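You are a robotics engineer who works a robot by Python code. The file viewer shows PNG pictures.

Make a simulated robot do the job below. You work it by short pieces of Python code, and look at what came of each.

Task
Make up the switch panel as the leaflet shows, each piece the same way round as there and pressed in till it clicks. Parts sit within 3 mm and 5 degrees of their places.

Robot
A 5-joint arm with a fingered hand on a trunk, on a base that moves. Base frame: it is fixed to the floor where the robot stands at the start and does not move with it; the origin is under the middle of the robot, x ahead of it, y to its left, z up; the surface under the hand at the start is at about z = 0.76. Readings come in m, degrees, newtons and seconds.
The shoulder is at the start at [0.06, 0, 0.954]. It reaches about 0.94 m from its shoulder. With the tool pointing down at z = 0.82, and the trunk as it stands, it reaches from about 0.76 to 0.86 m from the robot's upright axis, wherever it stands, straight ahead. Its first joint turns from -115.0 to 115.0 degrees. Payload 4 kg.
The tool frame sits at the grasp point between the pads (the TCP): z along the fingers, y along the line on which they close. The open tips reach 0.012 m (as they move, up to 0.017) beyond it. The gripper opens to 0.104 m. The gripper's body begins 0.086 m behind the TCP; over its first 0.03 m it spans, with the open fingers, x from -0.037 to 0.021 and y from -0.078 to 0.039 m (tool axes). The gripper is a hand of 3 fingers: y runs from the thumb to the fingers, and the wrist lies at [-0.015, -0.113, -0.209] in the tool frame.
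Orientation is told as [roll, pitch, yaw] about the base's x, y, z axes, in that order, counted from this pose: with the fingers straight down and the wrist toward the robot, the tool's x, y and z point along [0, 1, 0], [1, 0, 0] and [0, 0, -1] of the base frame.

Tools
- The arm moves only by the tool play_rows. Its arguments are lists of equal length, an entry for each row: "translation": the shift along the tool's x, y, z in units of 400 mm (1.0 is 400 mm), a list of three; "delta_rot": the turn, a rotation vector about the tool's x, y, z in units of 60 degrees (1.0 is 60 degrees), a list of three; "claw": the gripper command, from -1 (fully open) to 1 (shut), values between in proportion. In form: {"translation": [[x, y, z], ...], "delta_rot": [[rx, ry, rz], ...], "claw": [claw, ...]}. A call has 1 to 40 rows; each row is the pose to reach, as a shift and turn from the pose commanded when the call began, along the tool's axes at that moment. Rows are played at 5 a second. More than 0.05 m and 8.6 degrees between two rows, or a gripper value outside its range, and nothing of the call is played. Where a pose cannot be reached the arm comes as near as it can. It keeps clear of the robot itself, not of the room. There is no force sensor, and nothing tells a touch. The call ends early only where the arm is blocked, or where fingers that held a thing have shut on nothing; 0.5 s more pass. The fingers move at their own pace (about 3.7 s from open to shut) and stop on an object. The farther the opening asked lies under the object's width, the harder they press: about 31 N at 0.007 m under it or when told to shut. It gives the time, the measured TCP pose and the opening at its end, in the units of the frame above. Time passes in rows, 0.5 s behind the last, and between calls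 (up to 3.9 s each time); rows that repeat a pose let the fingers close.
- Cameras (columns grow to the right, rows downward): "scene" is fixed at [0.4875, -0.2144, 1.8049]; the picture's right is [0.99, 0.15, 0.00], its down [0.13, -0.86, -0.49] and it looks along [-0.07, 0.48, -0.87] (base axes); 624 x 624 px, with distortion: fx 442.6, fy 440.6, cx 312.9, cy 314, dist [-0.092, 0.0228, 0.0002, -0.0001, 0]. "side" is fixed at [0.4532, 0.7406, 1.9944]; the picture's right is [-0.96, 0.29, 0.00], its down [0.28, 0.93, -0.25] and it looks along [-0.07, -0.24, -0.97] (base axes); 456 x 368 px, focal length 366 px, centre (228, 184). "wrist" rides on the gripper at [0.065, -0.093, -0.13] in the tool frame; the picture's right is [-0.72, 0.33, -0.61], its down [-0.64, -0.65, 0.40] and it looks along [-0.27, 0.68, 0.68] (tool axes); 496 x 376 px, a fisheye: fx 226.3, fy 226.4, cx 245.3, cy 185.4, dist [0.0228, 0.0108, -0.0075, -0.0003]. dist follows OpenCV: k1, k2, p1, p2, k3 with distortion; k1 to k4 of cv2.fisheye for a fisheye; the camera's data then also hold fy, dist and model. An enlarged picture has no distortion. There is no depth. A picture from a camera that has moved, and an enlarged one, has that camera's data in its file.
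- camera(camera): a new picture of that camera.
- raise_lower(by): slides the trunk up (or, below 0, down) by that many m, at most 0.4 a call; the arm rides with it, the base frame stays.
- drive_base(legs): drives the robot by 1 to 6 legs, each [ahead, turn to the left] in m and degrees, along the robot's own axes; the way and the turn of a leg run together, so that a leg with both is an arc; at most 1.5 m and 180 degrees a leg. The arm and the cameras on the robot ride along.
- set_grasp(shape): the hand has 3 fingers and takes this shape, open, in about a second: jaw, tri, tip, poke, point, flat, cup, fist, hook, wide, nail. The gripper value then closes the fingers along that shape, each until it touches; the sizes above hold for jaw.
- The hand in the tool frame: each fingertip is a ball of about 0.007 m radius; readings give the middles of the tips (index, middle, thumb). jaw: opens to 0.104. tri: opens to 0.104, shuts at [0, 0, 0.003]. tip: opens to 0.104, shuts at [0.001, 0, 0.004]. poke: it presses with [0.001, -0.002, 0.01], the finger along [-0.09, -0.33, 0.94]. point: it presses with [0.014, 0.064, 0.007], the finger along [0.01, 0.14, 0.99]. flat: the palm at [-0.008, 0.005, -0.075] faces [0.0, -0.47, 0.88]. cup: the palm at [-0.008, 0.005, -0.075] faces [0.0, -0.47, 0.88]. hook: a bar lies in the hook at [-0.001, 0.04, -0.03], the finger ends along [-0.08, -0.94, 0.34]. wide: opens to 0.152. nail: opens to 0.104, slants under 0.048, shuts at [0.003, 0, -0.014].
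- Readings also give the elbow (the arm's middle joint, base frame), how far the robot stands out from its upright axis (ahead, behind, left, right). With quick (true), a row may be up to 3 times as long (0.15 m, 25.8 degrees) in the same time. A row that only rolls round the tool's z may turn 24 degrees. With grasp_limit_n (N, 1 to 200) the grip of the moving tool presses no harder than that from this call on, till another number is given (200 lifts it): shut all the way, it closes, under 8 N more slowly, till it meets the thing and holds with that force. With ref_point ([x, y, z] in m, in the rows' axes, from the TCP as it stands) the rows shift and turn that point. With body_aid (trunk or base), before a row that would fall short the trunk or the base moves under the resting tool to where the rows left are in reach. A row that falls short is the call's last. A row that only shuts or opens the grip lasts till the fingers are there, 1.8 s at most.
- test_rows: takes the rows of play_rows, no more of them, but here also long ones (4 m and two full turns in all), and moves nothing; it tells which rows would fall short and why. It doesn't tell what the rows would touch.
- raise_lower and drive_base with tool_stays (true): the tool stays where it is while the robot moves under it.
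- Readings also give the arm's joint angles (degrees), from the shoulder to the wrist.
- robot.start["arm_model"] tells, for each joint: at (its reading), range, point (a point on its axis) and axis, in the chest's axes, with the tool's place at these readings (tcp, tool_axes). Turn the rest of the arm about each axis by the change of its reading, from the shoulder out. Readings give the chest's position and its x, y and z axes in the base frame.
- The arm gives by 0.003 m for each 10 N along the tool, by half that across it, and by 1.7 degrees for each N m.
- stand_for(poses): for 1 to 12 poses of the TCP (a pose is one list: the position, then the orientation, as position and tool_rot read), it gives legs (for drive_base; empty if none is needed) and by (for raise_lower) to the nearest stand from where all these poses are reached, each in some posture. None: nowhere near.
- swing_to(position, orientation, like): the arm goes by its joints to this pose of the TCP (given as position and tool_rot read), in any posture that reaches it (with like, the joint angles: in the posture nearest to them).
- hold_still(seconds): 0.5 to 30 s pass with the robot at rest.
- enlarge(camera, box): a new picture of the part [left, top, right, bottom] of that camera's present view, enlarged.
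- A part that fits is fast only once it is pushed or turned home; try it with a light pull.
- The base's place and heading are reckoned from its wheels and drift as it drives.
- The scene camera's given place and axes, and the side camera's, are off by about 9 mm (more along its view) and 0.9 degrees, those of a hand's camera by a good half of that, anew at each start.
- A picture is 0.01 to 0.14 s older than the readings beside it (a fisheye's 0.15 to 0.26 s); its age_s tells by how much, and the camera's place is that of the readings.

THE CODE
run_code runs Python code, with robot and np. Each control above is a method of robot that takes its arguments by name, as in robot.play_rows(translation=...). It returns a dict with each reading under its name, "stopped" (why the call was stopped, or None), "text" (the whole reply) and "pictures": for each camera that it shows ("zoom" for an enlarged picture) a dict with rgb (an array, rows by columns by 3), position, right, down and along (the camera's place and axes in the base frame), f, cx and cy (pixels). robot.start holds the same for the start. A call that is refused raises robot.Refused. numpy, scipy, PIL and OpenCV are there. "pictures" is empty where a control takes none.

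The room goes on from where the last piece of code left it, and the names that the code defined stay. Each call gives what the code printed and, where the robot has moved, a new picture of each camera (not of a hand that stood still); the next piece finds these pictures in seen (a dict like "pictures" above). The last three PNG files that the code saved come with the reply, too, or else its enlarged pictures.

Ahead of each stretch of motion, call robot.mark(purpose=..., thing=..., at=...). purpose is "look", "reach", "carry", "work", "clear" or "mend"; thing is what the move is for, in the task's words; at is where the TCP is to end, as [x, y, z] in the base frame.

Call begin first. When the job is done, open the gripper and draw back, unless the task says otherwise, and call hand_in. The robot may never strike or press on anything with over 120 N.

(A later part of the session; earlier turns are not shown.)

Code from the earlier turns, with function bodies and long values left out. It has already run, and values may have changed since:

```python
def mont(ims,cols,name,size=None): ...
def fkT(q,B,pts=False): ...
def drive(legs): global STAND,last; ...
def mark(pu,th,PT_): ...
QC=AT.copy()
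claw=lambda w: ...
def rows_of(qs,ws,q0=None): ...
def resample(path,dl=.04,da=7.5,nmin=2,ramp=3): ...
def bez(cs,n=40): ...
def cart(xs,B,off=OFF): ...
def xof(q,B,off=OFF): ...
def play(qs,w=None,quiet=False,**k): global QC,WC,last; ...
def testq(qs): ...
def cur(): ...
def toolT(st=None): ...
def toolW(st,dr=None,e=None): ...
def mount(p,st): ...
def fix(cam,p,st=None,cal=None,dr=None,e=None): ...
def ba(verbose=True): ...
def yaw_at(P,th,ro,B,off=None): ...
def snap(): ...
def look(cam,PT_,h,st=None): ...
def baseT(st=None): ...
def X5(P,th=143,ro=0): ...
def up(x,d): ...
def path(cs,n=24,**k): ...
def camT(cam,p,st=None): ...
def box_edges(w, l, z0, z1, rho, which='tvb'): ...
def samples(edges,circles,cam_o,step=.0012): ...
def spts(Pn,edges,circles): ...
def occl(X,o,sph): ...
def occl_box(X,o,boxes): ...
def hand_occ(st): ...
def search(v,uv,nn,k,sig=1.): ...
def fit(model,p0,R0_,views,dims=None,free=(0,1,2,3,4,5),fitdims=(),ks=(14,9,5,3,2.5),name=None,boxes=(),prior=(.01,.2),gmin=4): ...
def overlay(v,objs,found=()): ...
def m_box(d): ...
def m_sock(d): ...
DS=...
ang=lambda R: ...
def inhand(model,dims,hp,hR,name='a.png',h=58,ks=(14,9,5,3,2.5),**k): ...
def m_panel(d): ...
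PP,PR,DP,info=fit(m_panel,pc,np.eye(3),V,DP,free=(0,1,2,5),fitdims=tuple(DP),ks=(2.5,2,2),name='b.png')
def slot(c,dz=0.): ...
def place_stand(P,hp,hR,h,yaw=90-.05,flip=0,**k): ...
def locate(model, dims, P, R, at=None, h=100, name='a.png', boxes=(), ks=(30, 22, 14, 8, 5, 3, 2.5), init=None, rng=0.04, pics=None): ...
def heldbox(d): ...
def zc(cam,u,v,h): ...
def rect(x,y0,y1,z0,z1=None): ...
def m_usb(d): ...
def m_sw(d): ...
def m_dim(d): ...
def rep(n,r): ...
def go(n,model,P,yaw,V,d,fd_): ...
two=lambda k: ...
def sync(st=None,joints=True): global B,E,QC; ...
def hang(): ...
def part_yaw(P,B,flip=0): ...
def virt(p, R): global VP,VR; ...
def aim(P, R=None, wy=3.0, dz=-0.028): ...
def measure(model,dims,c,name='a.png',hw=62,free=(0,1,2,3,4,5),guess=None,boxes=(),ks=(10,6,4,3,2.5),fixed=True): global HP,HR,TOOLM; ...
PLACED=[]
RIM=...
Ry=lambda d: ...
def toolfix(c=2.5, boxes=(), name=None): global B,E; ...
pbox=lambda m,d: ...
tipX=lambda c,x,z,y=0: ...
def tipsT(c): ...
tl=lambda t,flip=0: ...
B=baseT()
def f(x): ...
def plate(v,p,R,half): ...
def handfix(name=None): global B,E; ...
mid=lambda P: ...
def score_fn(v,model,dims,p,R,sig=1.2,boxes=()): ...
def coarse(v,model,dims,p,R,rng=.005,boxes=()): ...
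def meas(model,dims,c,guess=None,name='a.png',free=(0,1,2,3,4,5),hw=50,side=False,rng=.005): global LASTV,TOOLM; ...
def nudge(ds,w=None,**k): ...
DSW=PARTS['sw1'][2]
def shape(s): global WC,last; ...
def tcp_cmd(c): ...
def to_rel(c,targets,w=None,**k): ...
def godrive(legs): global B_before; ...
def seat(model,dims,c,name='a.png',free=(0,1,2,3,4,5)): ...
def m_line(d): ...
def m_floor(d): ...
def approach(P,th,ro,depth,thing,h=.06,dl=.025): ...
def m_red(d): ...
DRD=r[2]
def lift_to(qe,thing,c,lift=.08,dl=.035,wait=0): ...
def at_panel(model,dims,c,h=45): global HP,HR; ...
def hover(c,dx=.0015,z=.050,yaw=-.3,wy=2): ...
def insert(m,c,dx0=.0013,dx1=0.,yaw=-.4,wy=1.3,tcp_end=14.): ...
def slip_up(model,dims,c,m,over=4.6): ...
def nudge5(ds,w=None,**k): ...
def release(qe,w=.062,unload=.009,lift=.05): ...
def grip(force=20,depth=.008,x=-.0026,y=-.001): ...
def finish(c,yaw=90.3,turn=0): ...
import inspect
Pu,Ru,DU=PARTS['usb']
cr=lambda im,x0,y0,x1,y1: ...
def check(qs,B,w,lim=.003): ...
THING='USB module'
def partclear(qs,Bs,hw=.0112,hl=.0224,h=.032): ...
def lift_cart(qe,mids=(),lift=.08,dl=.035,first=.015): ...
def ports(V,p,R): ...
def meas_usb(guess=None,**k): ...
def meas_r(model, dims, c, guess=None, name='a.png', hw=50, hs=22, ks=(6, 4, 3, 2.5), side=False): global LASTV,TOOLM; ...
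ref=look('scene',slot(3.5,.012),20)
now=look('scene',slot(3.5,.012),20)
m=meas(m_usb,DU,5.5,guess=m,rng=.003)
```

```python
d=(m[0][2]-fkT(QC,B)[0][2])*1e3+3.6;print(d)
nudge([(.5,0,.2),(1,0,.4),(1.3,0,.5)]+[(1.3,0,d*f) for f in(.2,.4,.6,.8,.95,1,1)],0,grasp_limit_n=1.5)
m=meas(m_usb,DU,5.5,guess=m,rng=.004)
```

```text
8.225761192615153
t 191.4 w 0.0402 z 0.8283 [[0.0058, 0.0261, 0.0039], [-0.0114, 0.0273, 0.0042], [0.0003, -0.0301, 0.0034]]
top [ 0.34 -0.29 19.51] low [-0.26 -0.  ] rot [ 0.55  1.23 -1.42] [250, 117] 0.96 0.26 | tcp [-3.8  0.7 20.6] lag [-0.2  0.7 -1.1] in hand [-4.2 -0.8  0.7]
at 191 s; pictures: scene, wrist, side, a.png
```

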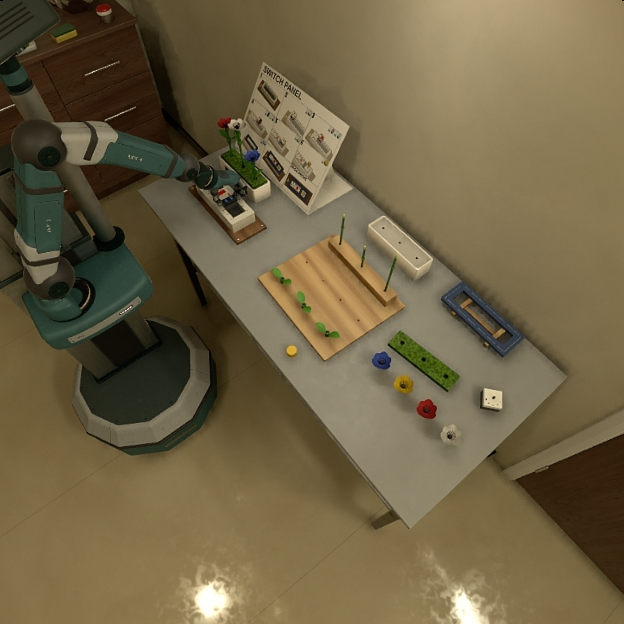

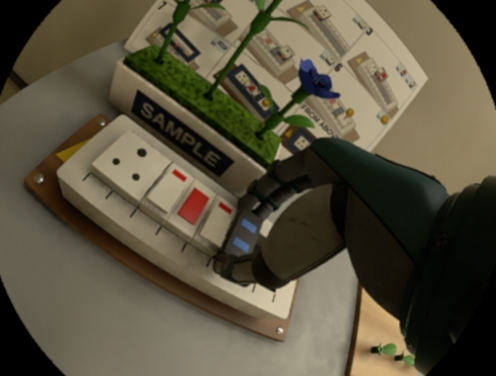

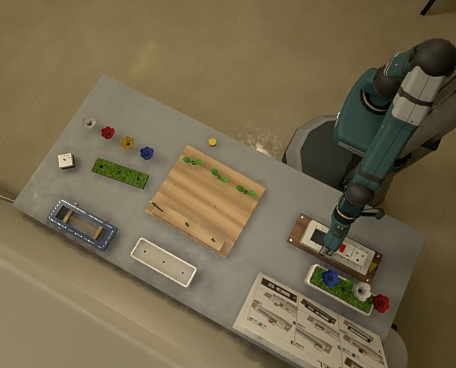

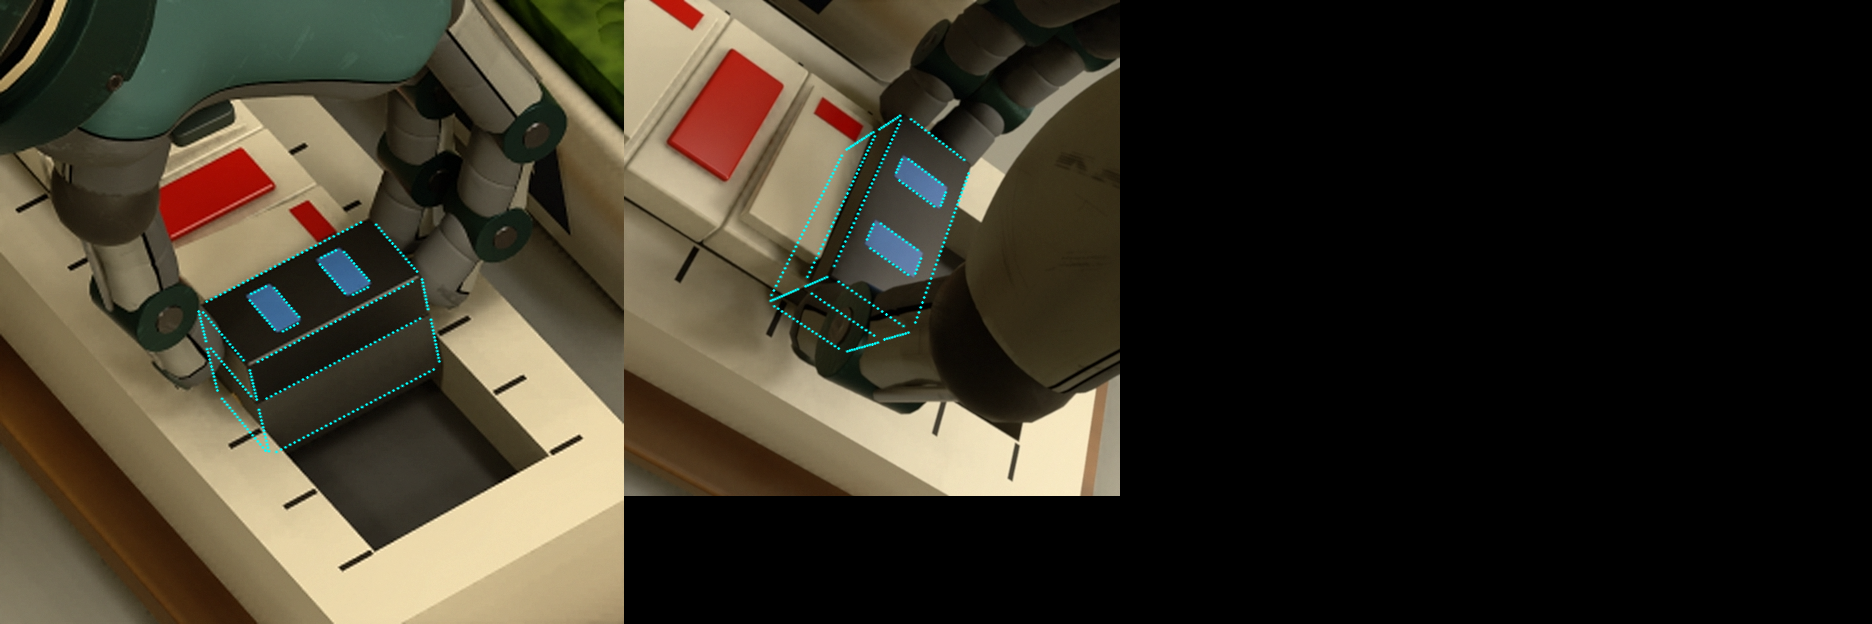

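```python
nudge5([(0,0,1,0,-.3),(.1,0,2,0,-.6),(.2,0,2.7,0,-.9),(.2,0,2.75,0,-.9)])
m=meas(m_usb,DU,5.5,guess=m,rng=.004)
```

```text
t 192.5 w 0.0402 [[0.0058, 0.0261, 0.0039], [-0.0111, 0.0268, 0.0033], [-0.0002, -0.0311, 0.0032]]
top [ 0.53 -0.27 20.23] low [-0.31 -0.06] rot [ 0.4   1.75 -1.12] [247, 119] 0.93 0.25 | tcp [-4.   0.6 23.3] lag [-0.6  0.6 -1.1] in hand [-4.8 -0.7  2.7]
at 193 s; pictures: scene, wrist, side, a.png
```

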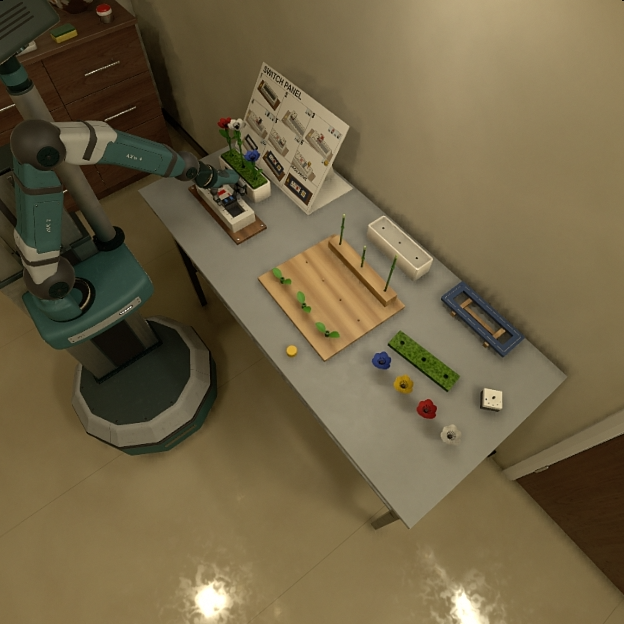

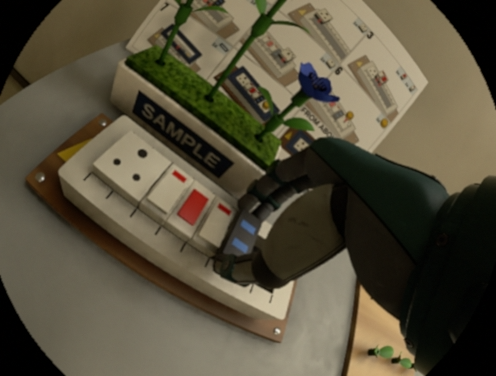

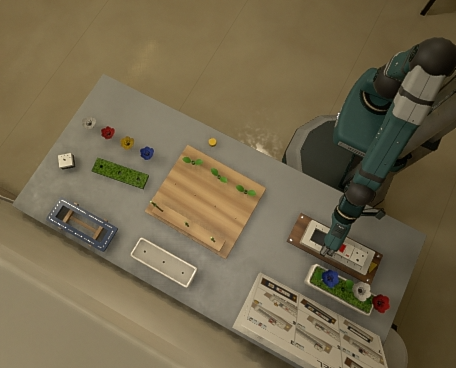

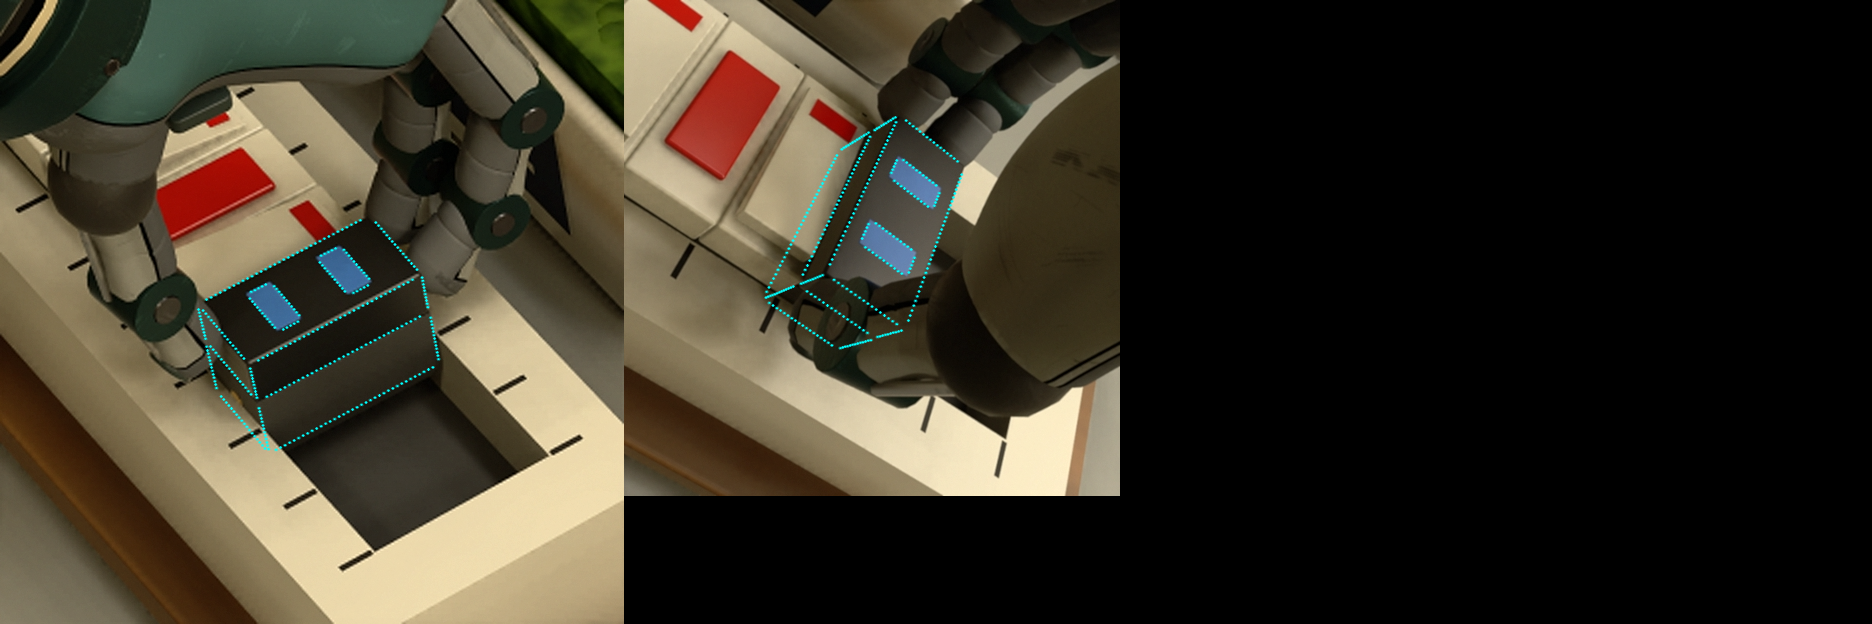

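```python
mark('work',THING,slot(5.5,.014))
nudge5([(-min(.15*d,1.3),0,-d,0,0) for d in(0,.7,2,4,6,8,10,12,14,15.5)]+[(-1.3,.2,-16.7,.4,0),(-1.3,.4,-17.7,.8,0),(-1.3,.5,-18.3,1.1,0),(-1.3,.5,-18.4,1.1,0)],0,grasp_limit_n=25)
m=meas(m_usb,DU,5.5,guess=(slot(5.5,.0125)+[.0002,0,0],PR),rng=.004)
```

```text
t 195.4 w 0.0356 [[0.005, 0.0242, 0.0042], [-0.0114, 0.0253, 0.004], [0.0002, -0.0281, 0.0026]]
top [ 0.53  0.04 12.13] low [ 0.34 -0.09] rot [-0.28  0.37 -1.76] [227, 88] 0.95 0.22 | tcp [-4.4  1.3 14.4] lag [0.3 0.8 8.4] in hand [-5.1 -1.1  1.9]
at 195 s; pictures: scene, wrist, side, a.png
```

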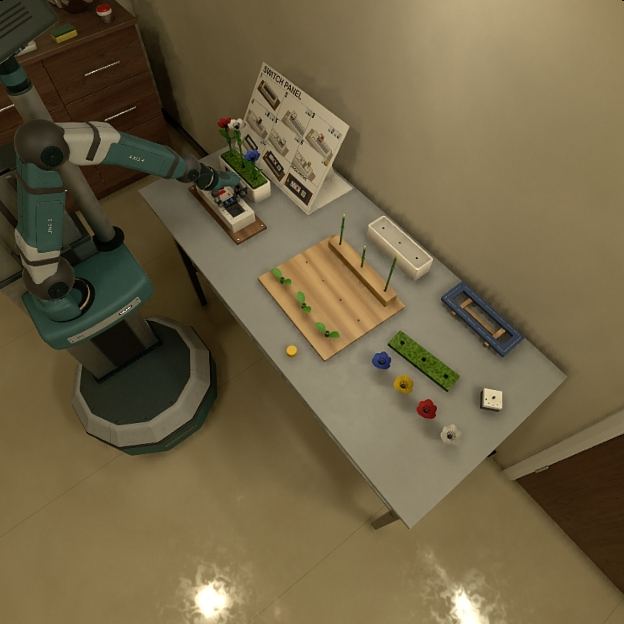

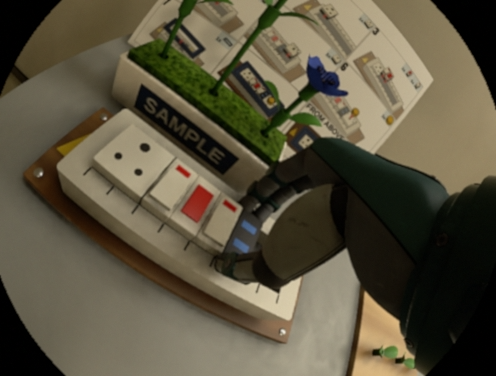

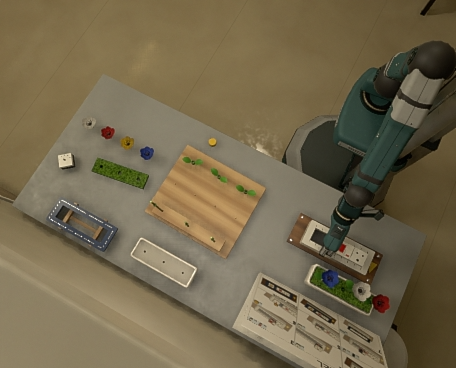

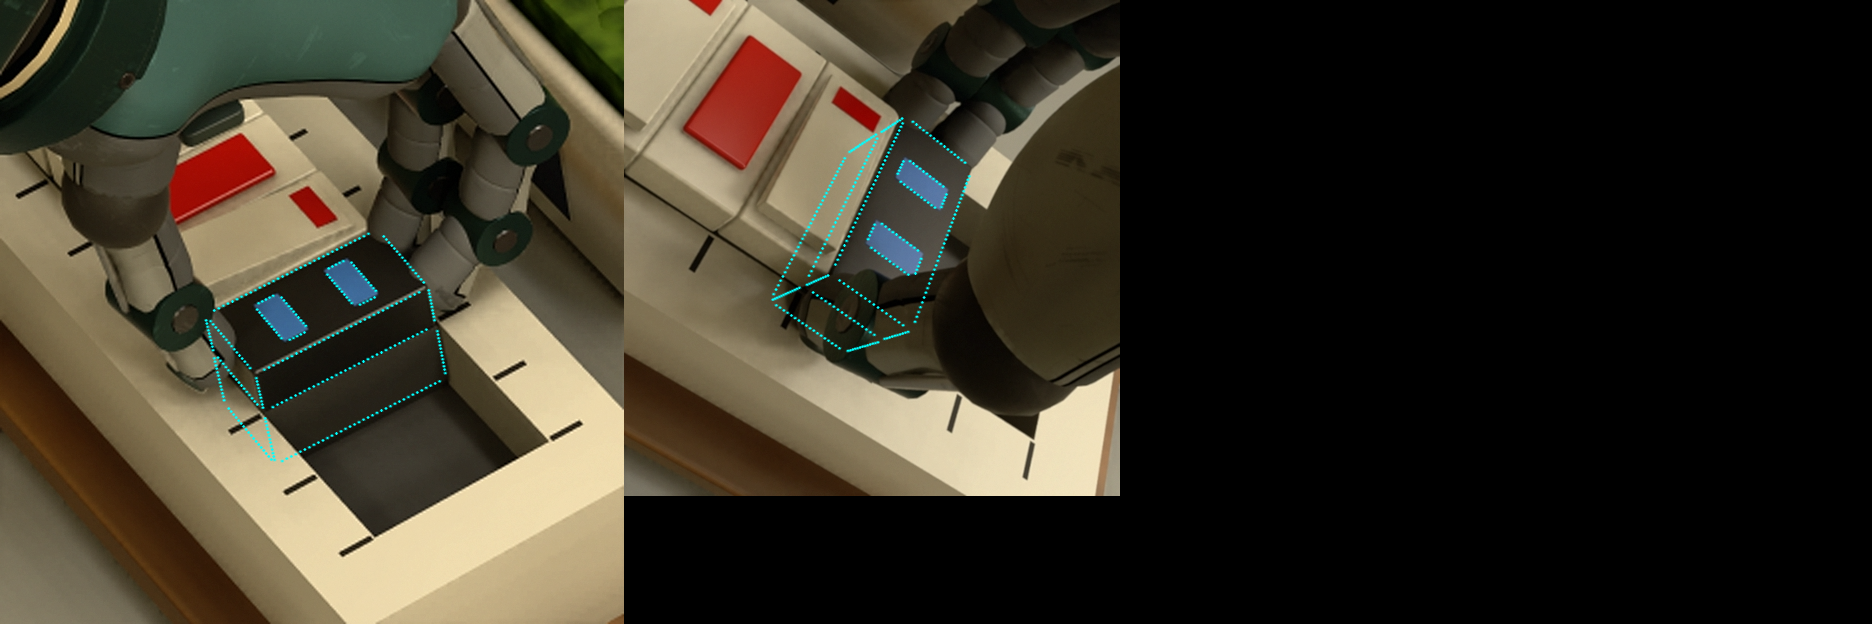

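```python
nudge5([(-.6,0,2,0,-.7),(-1.2,0,4,0,-1.4),(-1.8,0,5.5,0,-2.1),(-2.2,0,6.5,0,-2.6),(-2.3,0,6.6,0,-2.7)])
m=meas(m_usb,DU,5.5,guess=m,rng=.003)
```

```text
t 196.5 w 0.0351 [[0.0054, 0.0252, 0.0039], [-0.0114, 0.0253, 0.004], [0.0002, -0.0281, 0.0026]]
top [ 0.38  0.03 12.13] low [ 0.32 -0.13] rot [-0.31  0.12 -1.66] [229, 87] 0.92 0.25 | tcp [-4.7  1.4 14.9] lag [2.5 1.  2.4] in hand [-5.2 -1.3  2.5]
at 197 s; pictures: scene, wrist, side, a.png
```

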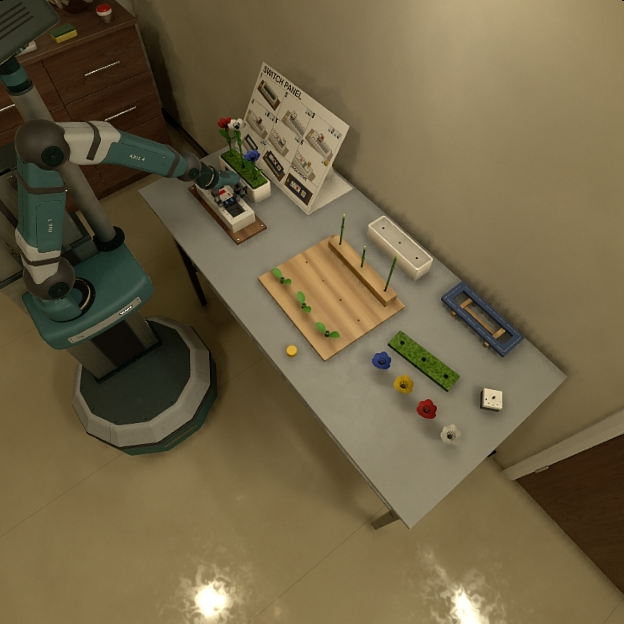

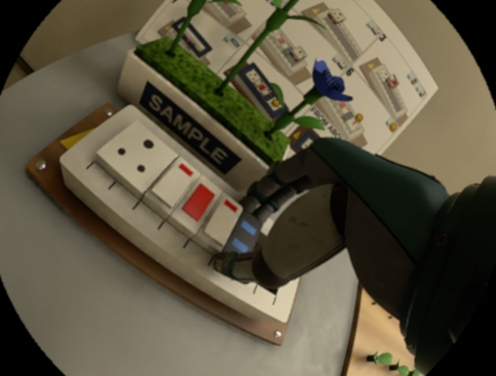

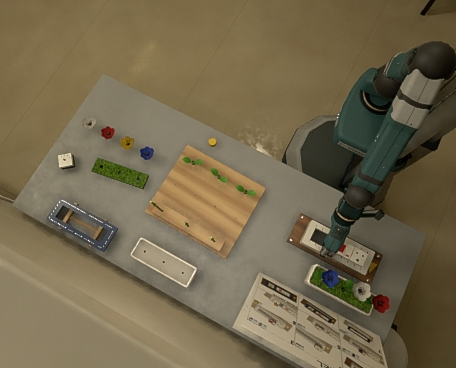

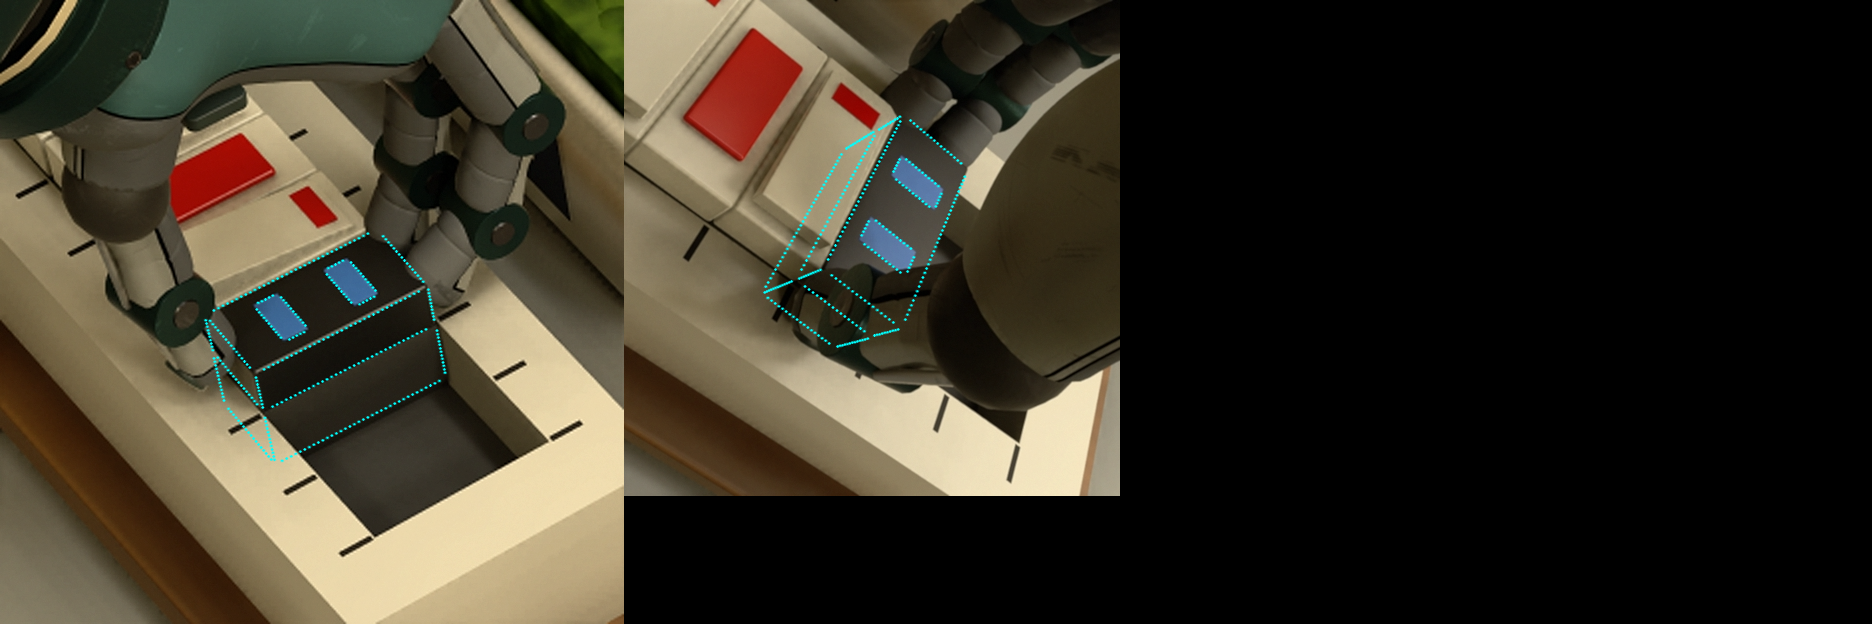

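```python
st=snap()
Z=[camT('scene',look('scene',slot(6,.002)+[0,.022,0],7)),camT('scene',look('scene',slot(6,.002)+[0,-.022,0],7)),camT('side',look('side',slot(6.8,.002),11)),camT('scene',look('scene',slot(5,.012),11)),camT('wrist',look('wrist',slot(5,.012),32),st),camT('wrist',look('wrist',slot(3,.012),40),st)]
mont([z['rgb'] for z in Z],3,'b.png');print(DP,[z['f'] for z in Z]);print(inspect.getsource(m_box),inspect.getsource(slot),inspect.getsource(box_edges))
```

```text
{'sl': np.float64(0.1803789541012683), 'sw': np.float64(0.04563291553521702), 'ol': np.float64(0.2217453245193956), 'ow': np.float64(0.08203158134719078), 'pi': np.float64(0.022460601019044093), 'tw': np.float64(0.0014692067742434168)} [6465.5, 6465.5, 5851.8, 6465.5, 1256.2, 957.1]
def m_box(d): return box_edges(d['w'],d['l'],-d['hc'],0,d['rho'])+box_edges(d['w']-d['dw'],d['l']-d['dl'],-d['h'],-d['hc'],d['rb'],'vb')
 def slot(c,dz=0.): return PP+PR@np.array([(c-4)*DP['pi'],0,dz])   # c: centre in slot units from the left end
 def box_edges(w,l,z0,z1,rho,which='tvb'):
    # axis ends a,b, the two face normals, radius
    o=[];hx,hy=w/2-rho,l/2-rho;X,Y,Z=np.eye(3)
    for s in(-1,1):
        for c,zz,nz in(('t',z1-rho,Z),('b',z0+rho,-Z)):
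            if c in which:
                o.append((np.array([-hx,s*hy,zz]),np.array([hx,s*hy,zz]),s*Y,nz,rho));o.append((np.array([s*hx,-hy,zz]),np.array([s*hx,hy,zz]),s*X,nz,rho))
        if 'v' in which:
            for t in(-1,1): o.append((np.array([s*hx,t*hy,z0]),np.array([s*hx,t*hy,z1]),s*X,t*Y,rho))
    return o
at 197 s; pictures: b.png
```

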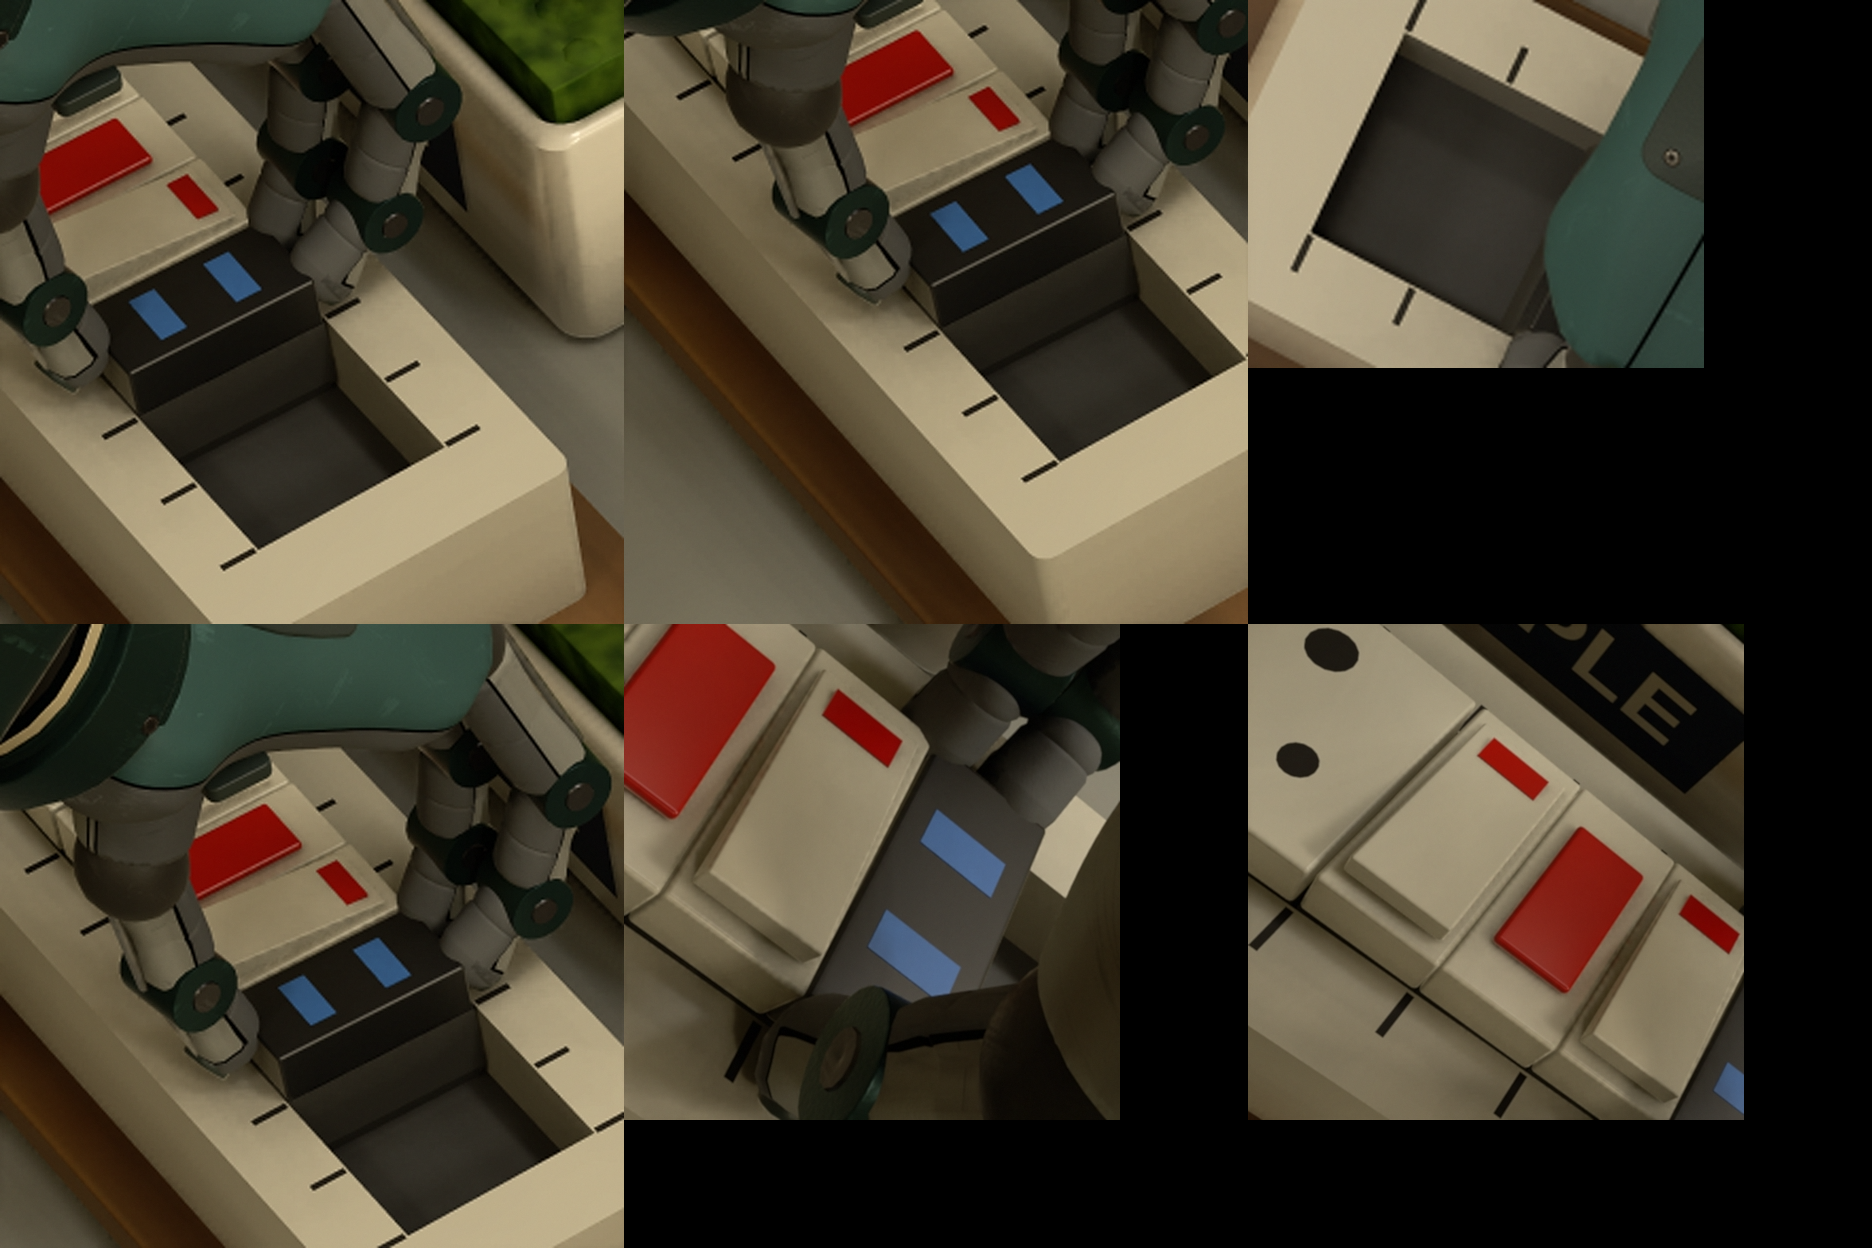

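```python
def row_state(items,extra=[],side=True,wrist=True,name='b.png'):
    st=snap();oc=hand_occ(st);p_,R_=toolT(st);ims=[];out={}
    if wrist:
        vs=[dict(camT('wrist',look('wrist',P_,h,st),st),occ=oc) for P_,h in((slot(1),55),(slot(4),55),(slot(7),55))]
        pb,Rb,_,i2=fit(m_panel,PP,PR,vs,DP,ks=(14,9,7,4,3,2.5),boxes=PLACED+extra);Q=PR@Rb.T;oc=((oc[0]-pb)@Q.T+PP,oc[1])
    for model,dims,c in items:
        V=[dict(camT(cm,look(cm,slot(c,.008),h,st)),occ=oc) for cm,h in(('scene',20),('side',12))[:1+side]]
        if wrist:
            vw=camT('wrist',look('wrist',slot(c,.01),40,st),st);vw.update(position=PP+Q@(vw['position']-pb),right=Q@vw['right'],down=Q@vw['down'],along=Q@vw['along'],occ=oc);V.append(vw)
        others=[b for b in PLACED+extra if np.linalg.norm(b[0][:2]-slot(c)[:2])>.01]
        p,R,_,i=fit(model,slot(c,.012)+[.0004,0,0],PR,V,dims,ks=(6,4,3,2.5),boxes=RIM+others);out[c]=(p,R)
        print(c,'top',((p-slot(c))*1e3).round(2),'rot',ang(PR.T@R),i['n'],i['inl'],i['med']);ims.append(overlay(V[-1],[(model,dims,p,R)]))
    mont(ims,3,name);return out
USBBOX=(slot(5.5,.012),PR,[-.0108,-.0224,-.03],[.0115,.0224,0])
ROW=[(m_sock,DS,1),(m_sw,DSW,2.5),(m_red,DRD,3.5),(m_sw,DSW,4.5),(m_usb,DU,5.5)]
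rs=row_state(ROW,[USBBOX]);print(DS['w'],DSW['w'],DRD['w'],DU['w'])
```

```text
1 top [-0.08 -0.1  12.05] rot [ 0.12 -0.38 -0.48] [4, 276, 268] 0.98 0.24
2.5 top [ 0.69 -0.07 12.08] rot [-0.09  0.73 -0.92] [14, 263, 207] 0.94 0.28
3.5 top [ 0.34 -0.1  12.15] rot [-0.37  0.75 -0.67] [99, 137, 209] 0.82 0.58
4.5 top [ 0.48 -0.   12.04] rot [-0.05  0.21 -0.62] [129, 225] 0.9 0.27
5.5 top [ 0.38  0.05 12.11] rot [-0.33 -0.17 -1.74] [229, 20, 86] 0.9 0.3
0.04456975114947677 0.02213415314557356 0.022221113093304455 0.022210226742798062
at 197 s; pictures: b.png
```

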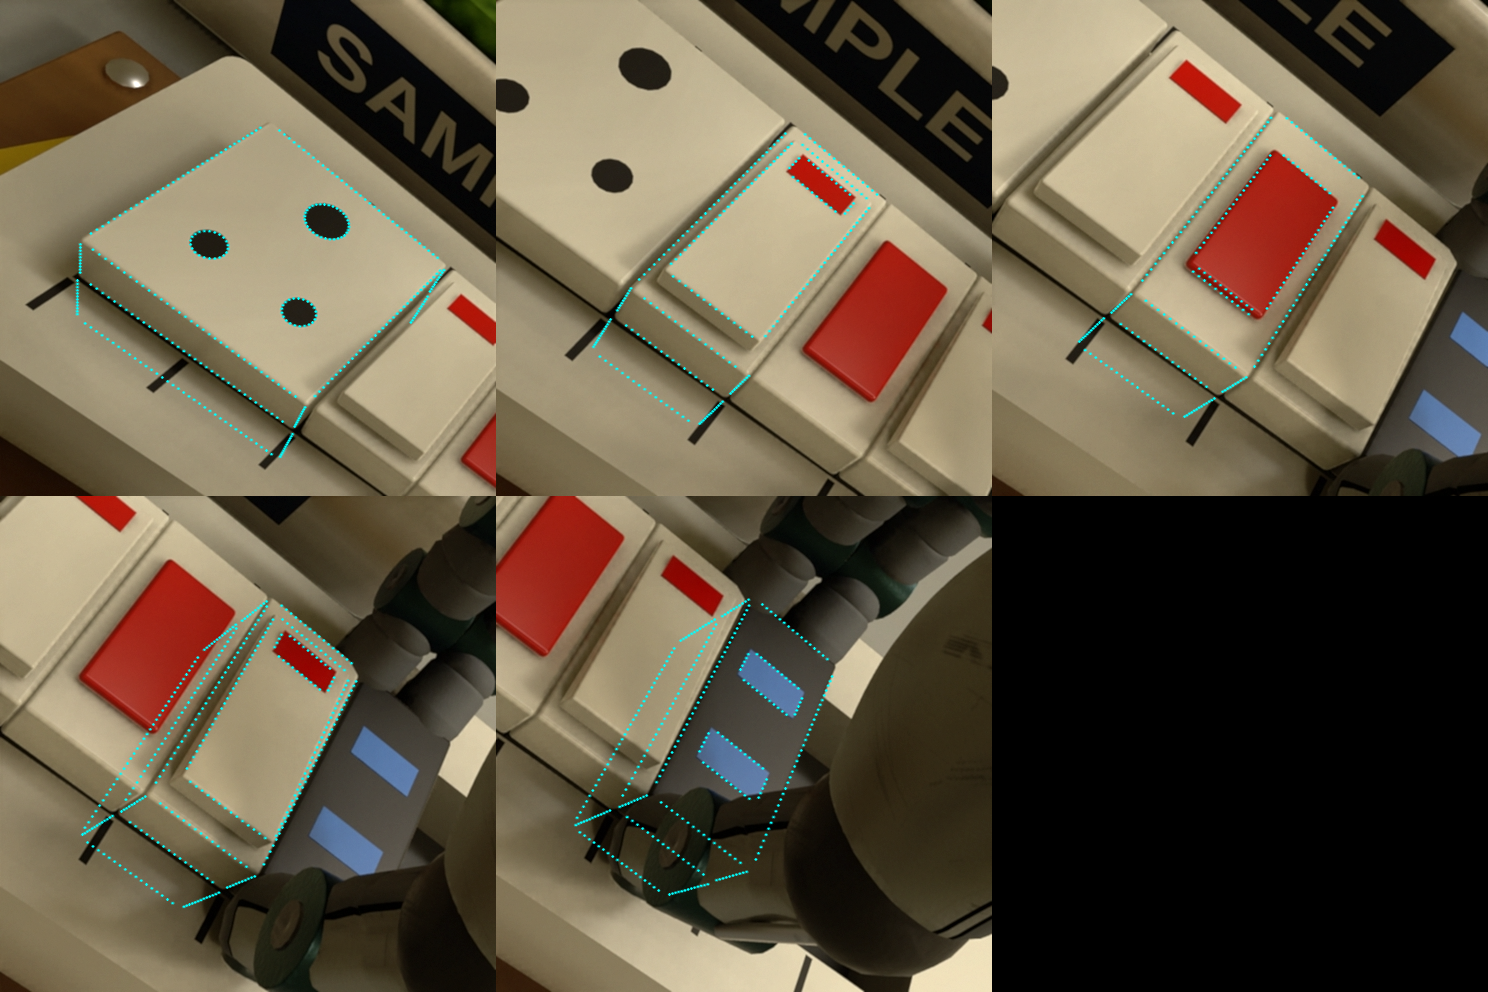

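```python
nudge5([(0,0,1,0,-.8),(0,0,2,0,-1.6),(-.1,0,3,0,-2.4),(-.2,0,3.7,0,-3.1),(-.2,0,3.8,0,-3.2)])
m=meas(m_usb,DU,5.5,guess=m,rng=.003)
```

```text
t 197.6 w 0.0341 [[0.0054, 0.0252, 0.0039], [-0.0114, 0.0253, 0.004], [0.0008, -0.0286, 0.0032]]
top [ 0.27  0.31 12.5 ] low [ 0.59 -0.05] rot [-0.72 -0.65  0.36] [244, 95] 0.86 0.24 | tcp [-5.   1.2 15.5] lag [ 2.6  0.9 -0.8] in hand [-5.3 -1.1  2.8]
at 198 s; pictures: scene, wrist, side, a.png
```

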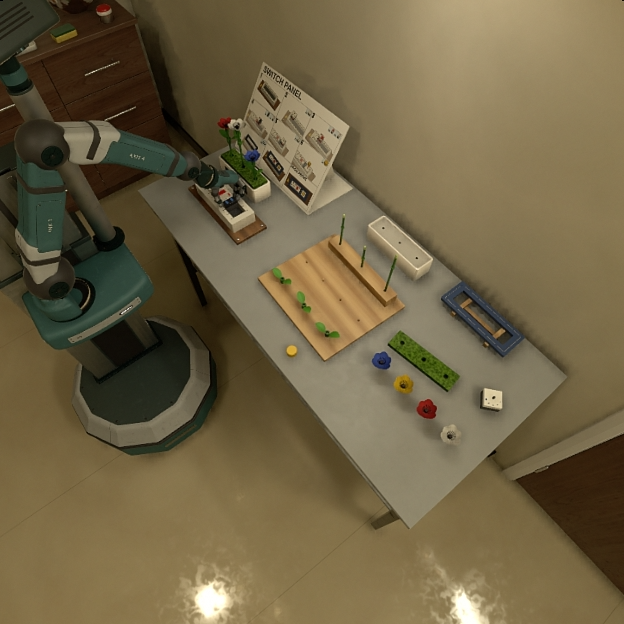

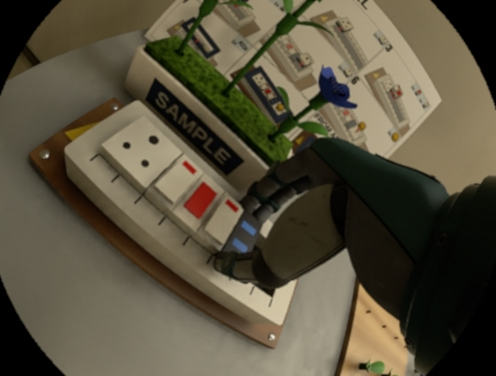

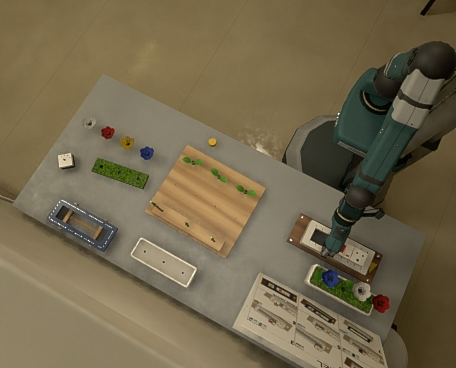

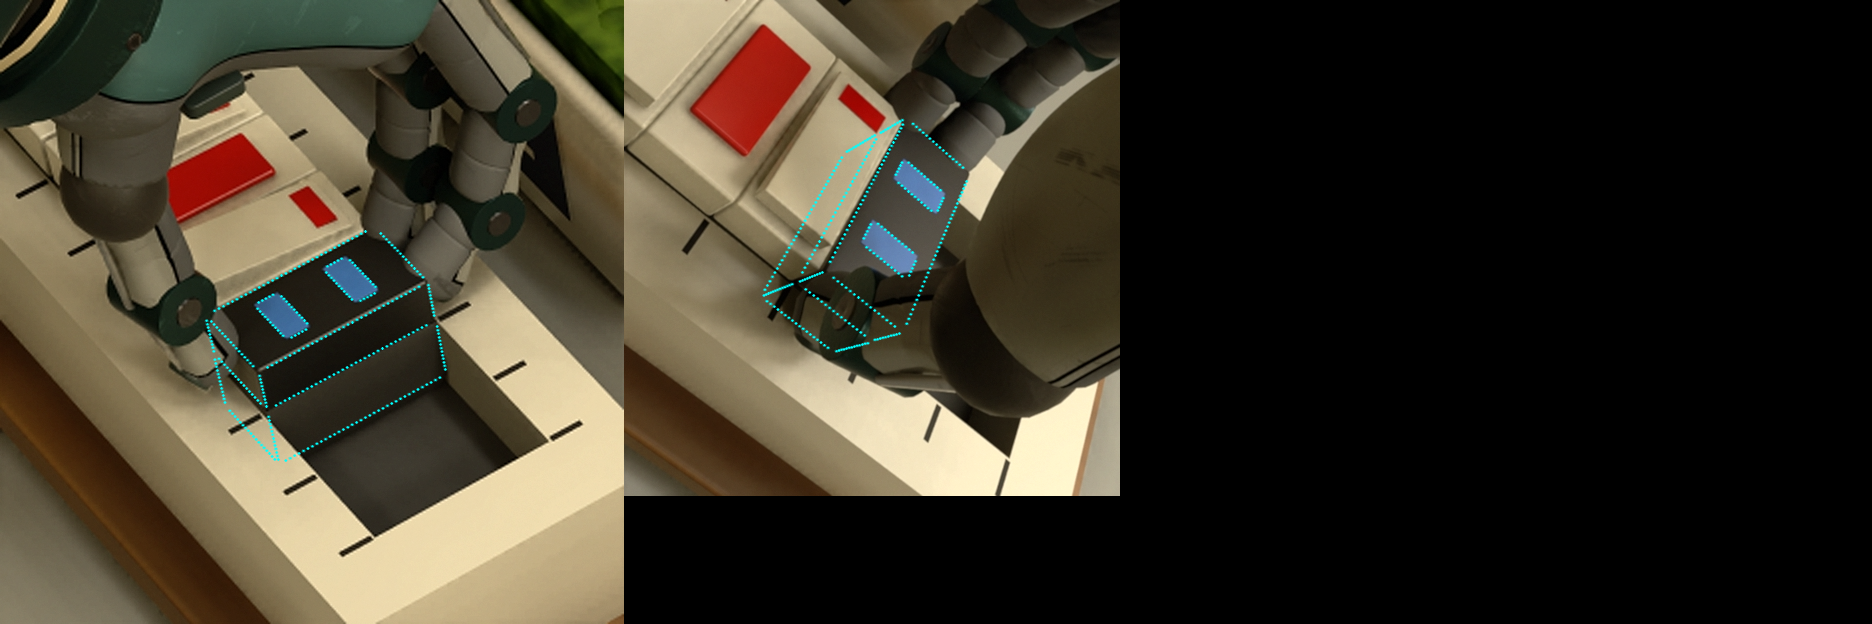

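```python
nudge5([(-.1,-.2,0,-.1,.8),(-.2,-.4,-.2,-.2,1.6),(-.3,-.5,-.4,-.3,2.3),(-.3,-.5,-.5,-.3,2.4)])
m=meas(m_usb,DU,5.5,guess=m,rng=.003)
```

```text
t 198.5 w 0.0336 [[0.0059, 0.0246, 0.0042], [-0.0114, 0.0253, 0.004], [-0.001, -0.0292, 0.0031]]
top [ 0.45  0.38 12.71] low [ 0.84 -0.03] rot [-0.85 -0.78  1.35] [242, 102] 0.91 0.26 | tcp [-4.9  1.  15.6] lag [ 2.9  1.1 -0.2] in hand [-5.4 -0.8  2.7]
at 199 s; pictures: scene, wrist, side, a.png
```

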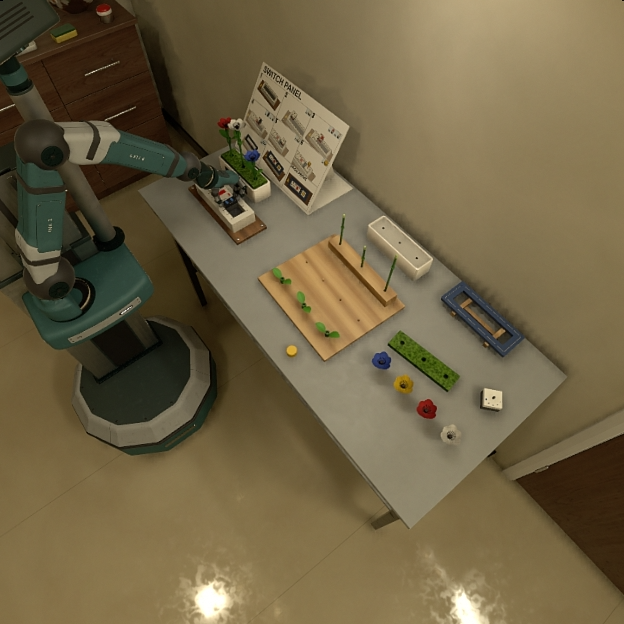

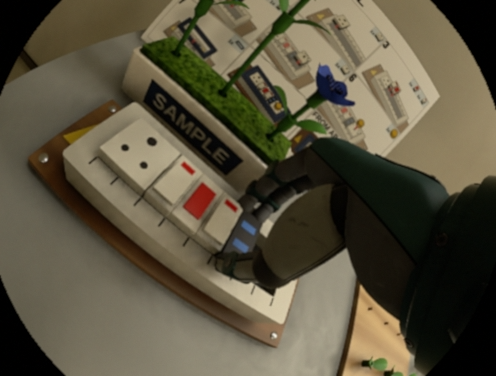

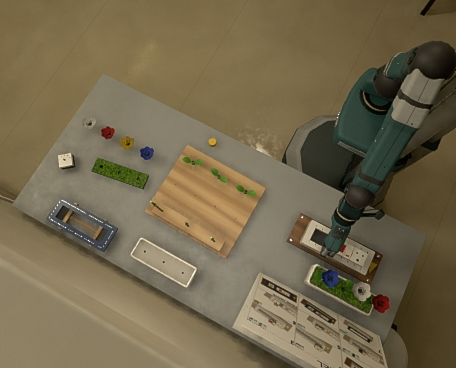

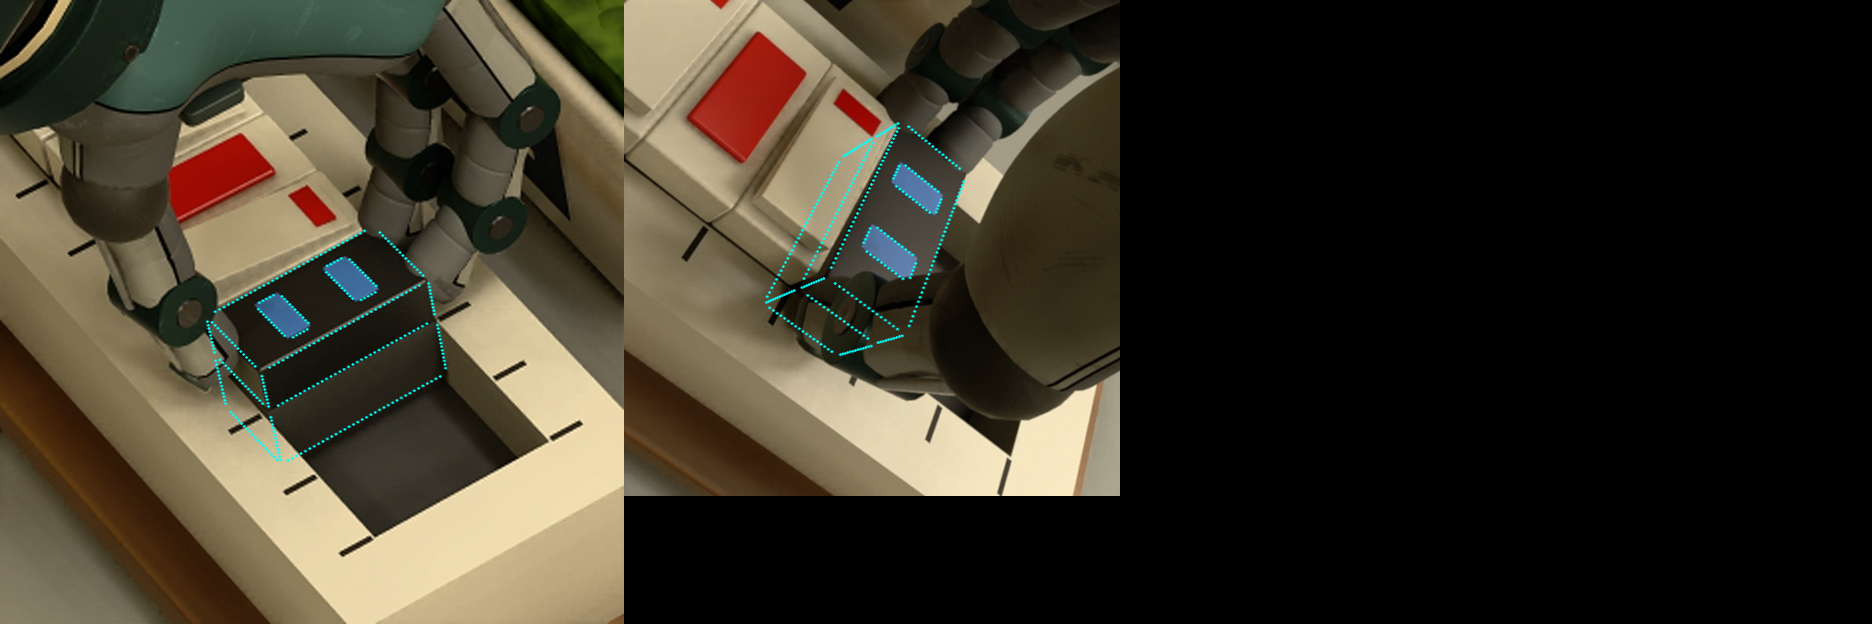

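```python
nudge5([(0,0,0,0,.6),(0,0,0,-.1,1.2),(0,-.1,-.1,-.2,1.8),(0,-.2,-.2,-.3,2.3),(0,-.2,-.3,-.3,2.6),(0,-.2,-.35,-.3,2.7),(0,-.2,-.4,-.3,2.7)])
m=meas(m_usb,DU,5.5,guess=m,rng=.003)
```

```text
t 200.1 w 0.0337 [[0.0071, 0.0252, 0.0036], [-0.0104, 0.0259, 0.0044], [-0.0021, -0.0287, 0.0033]]
top [ 0.45  0.4  12.65] low [0.84 0.07] rot [-0.68 -0.79  1.31] [249, 102] 0.92 0.3 | tcp [-5.3  1.  15.9] lag [2.3 1.2 0.4] in hand [-5.9 -0.4  2.8]
at 200 s; pictures: scene, wrist, side, a.png
```

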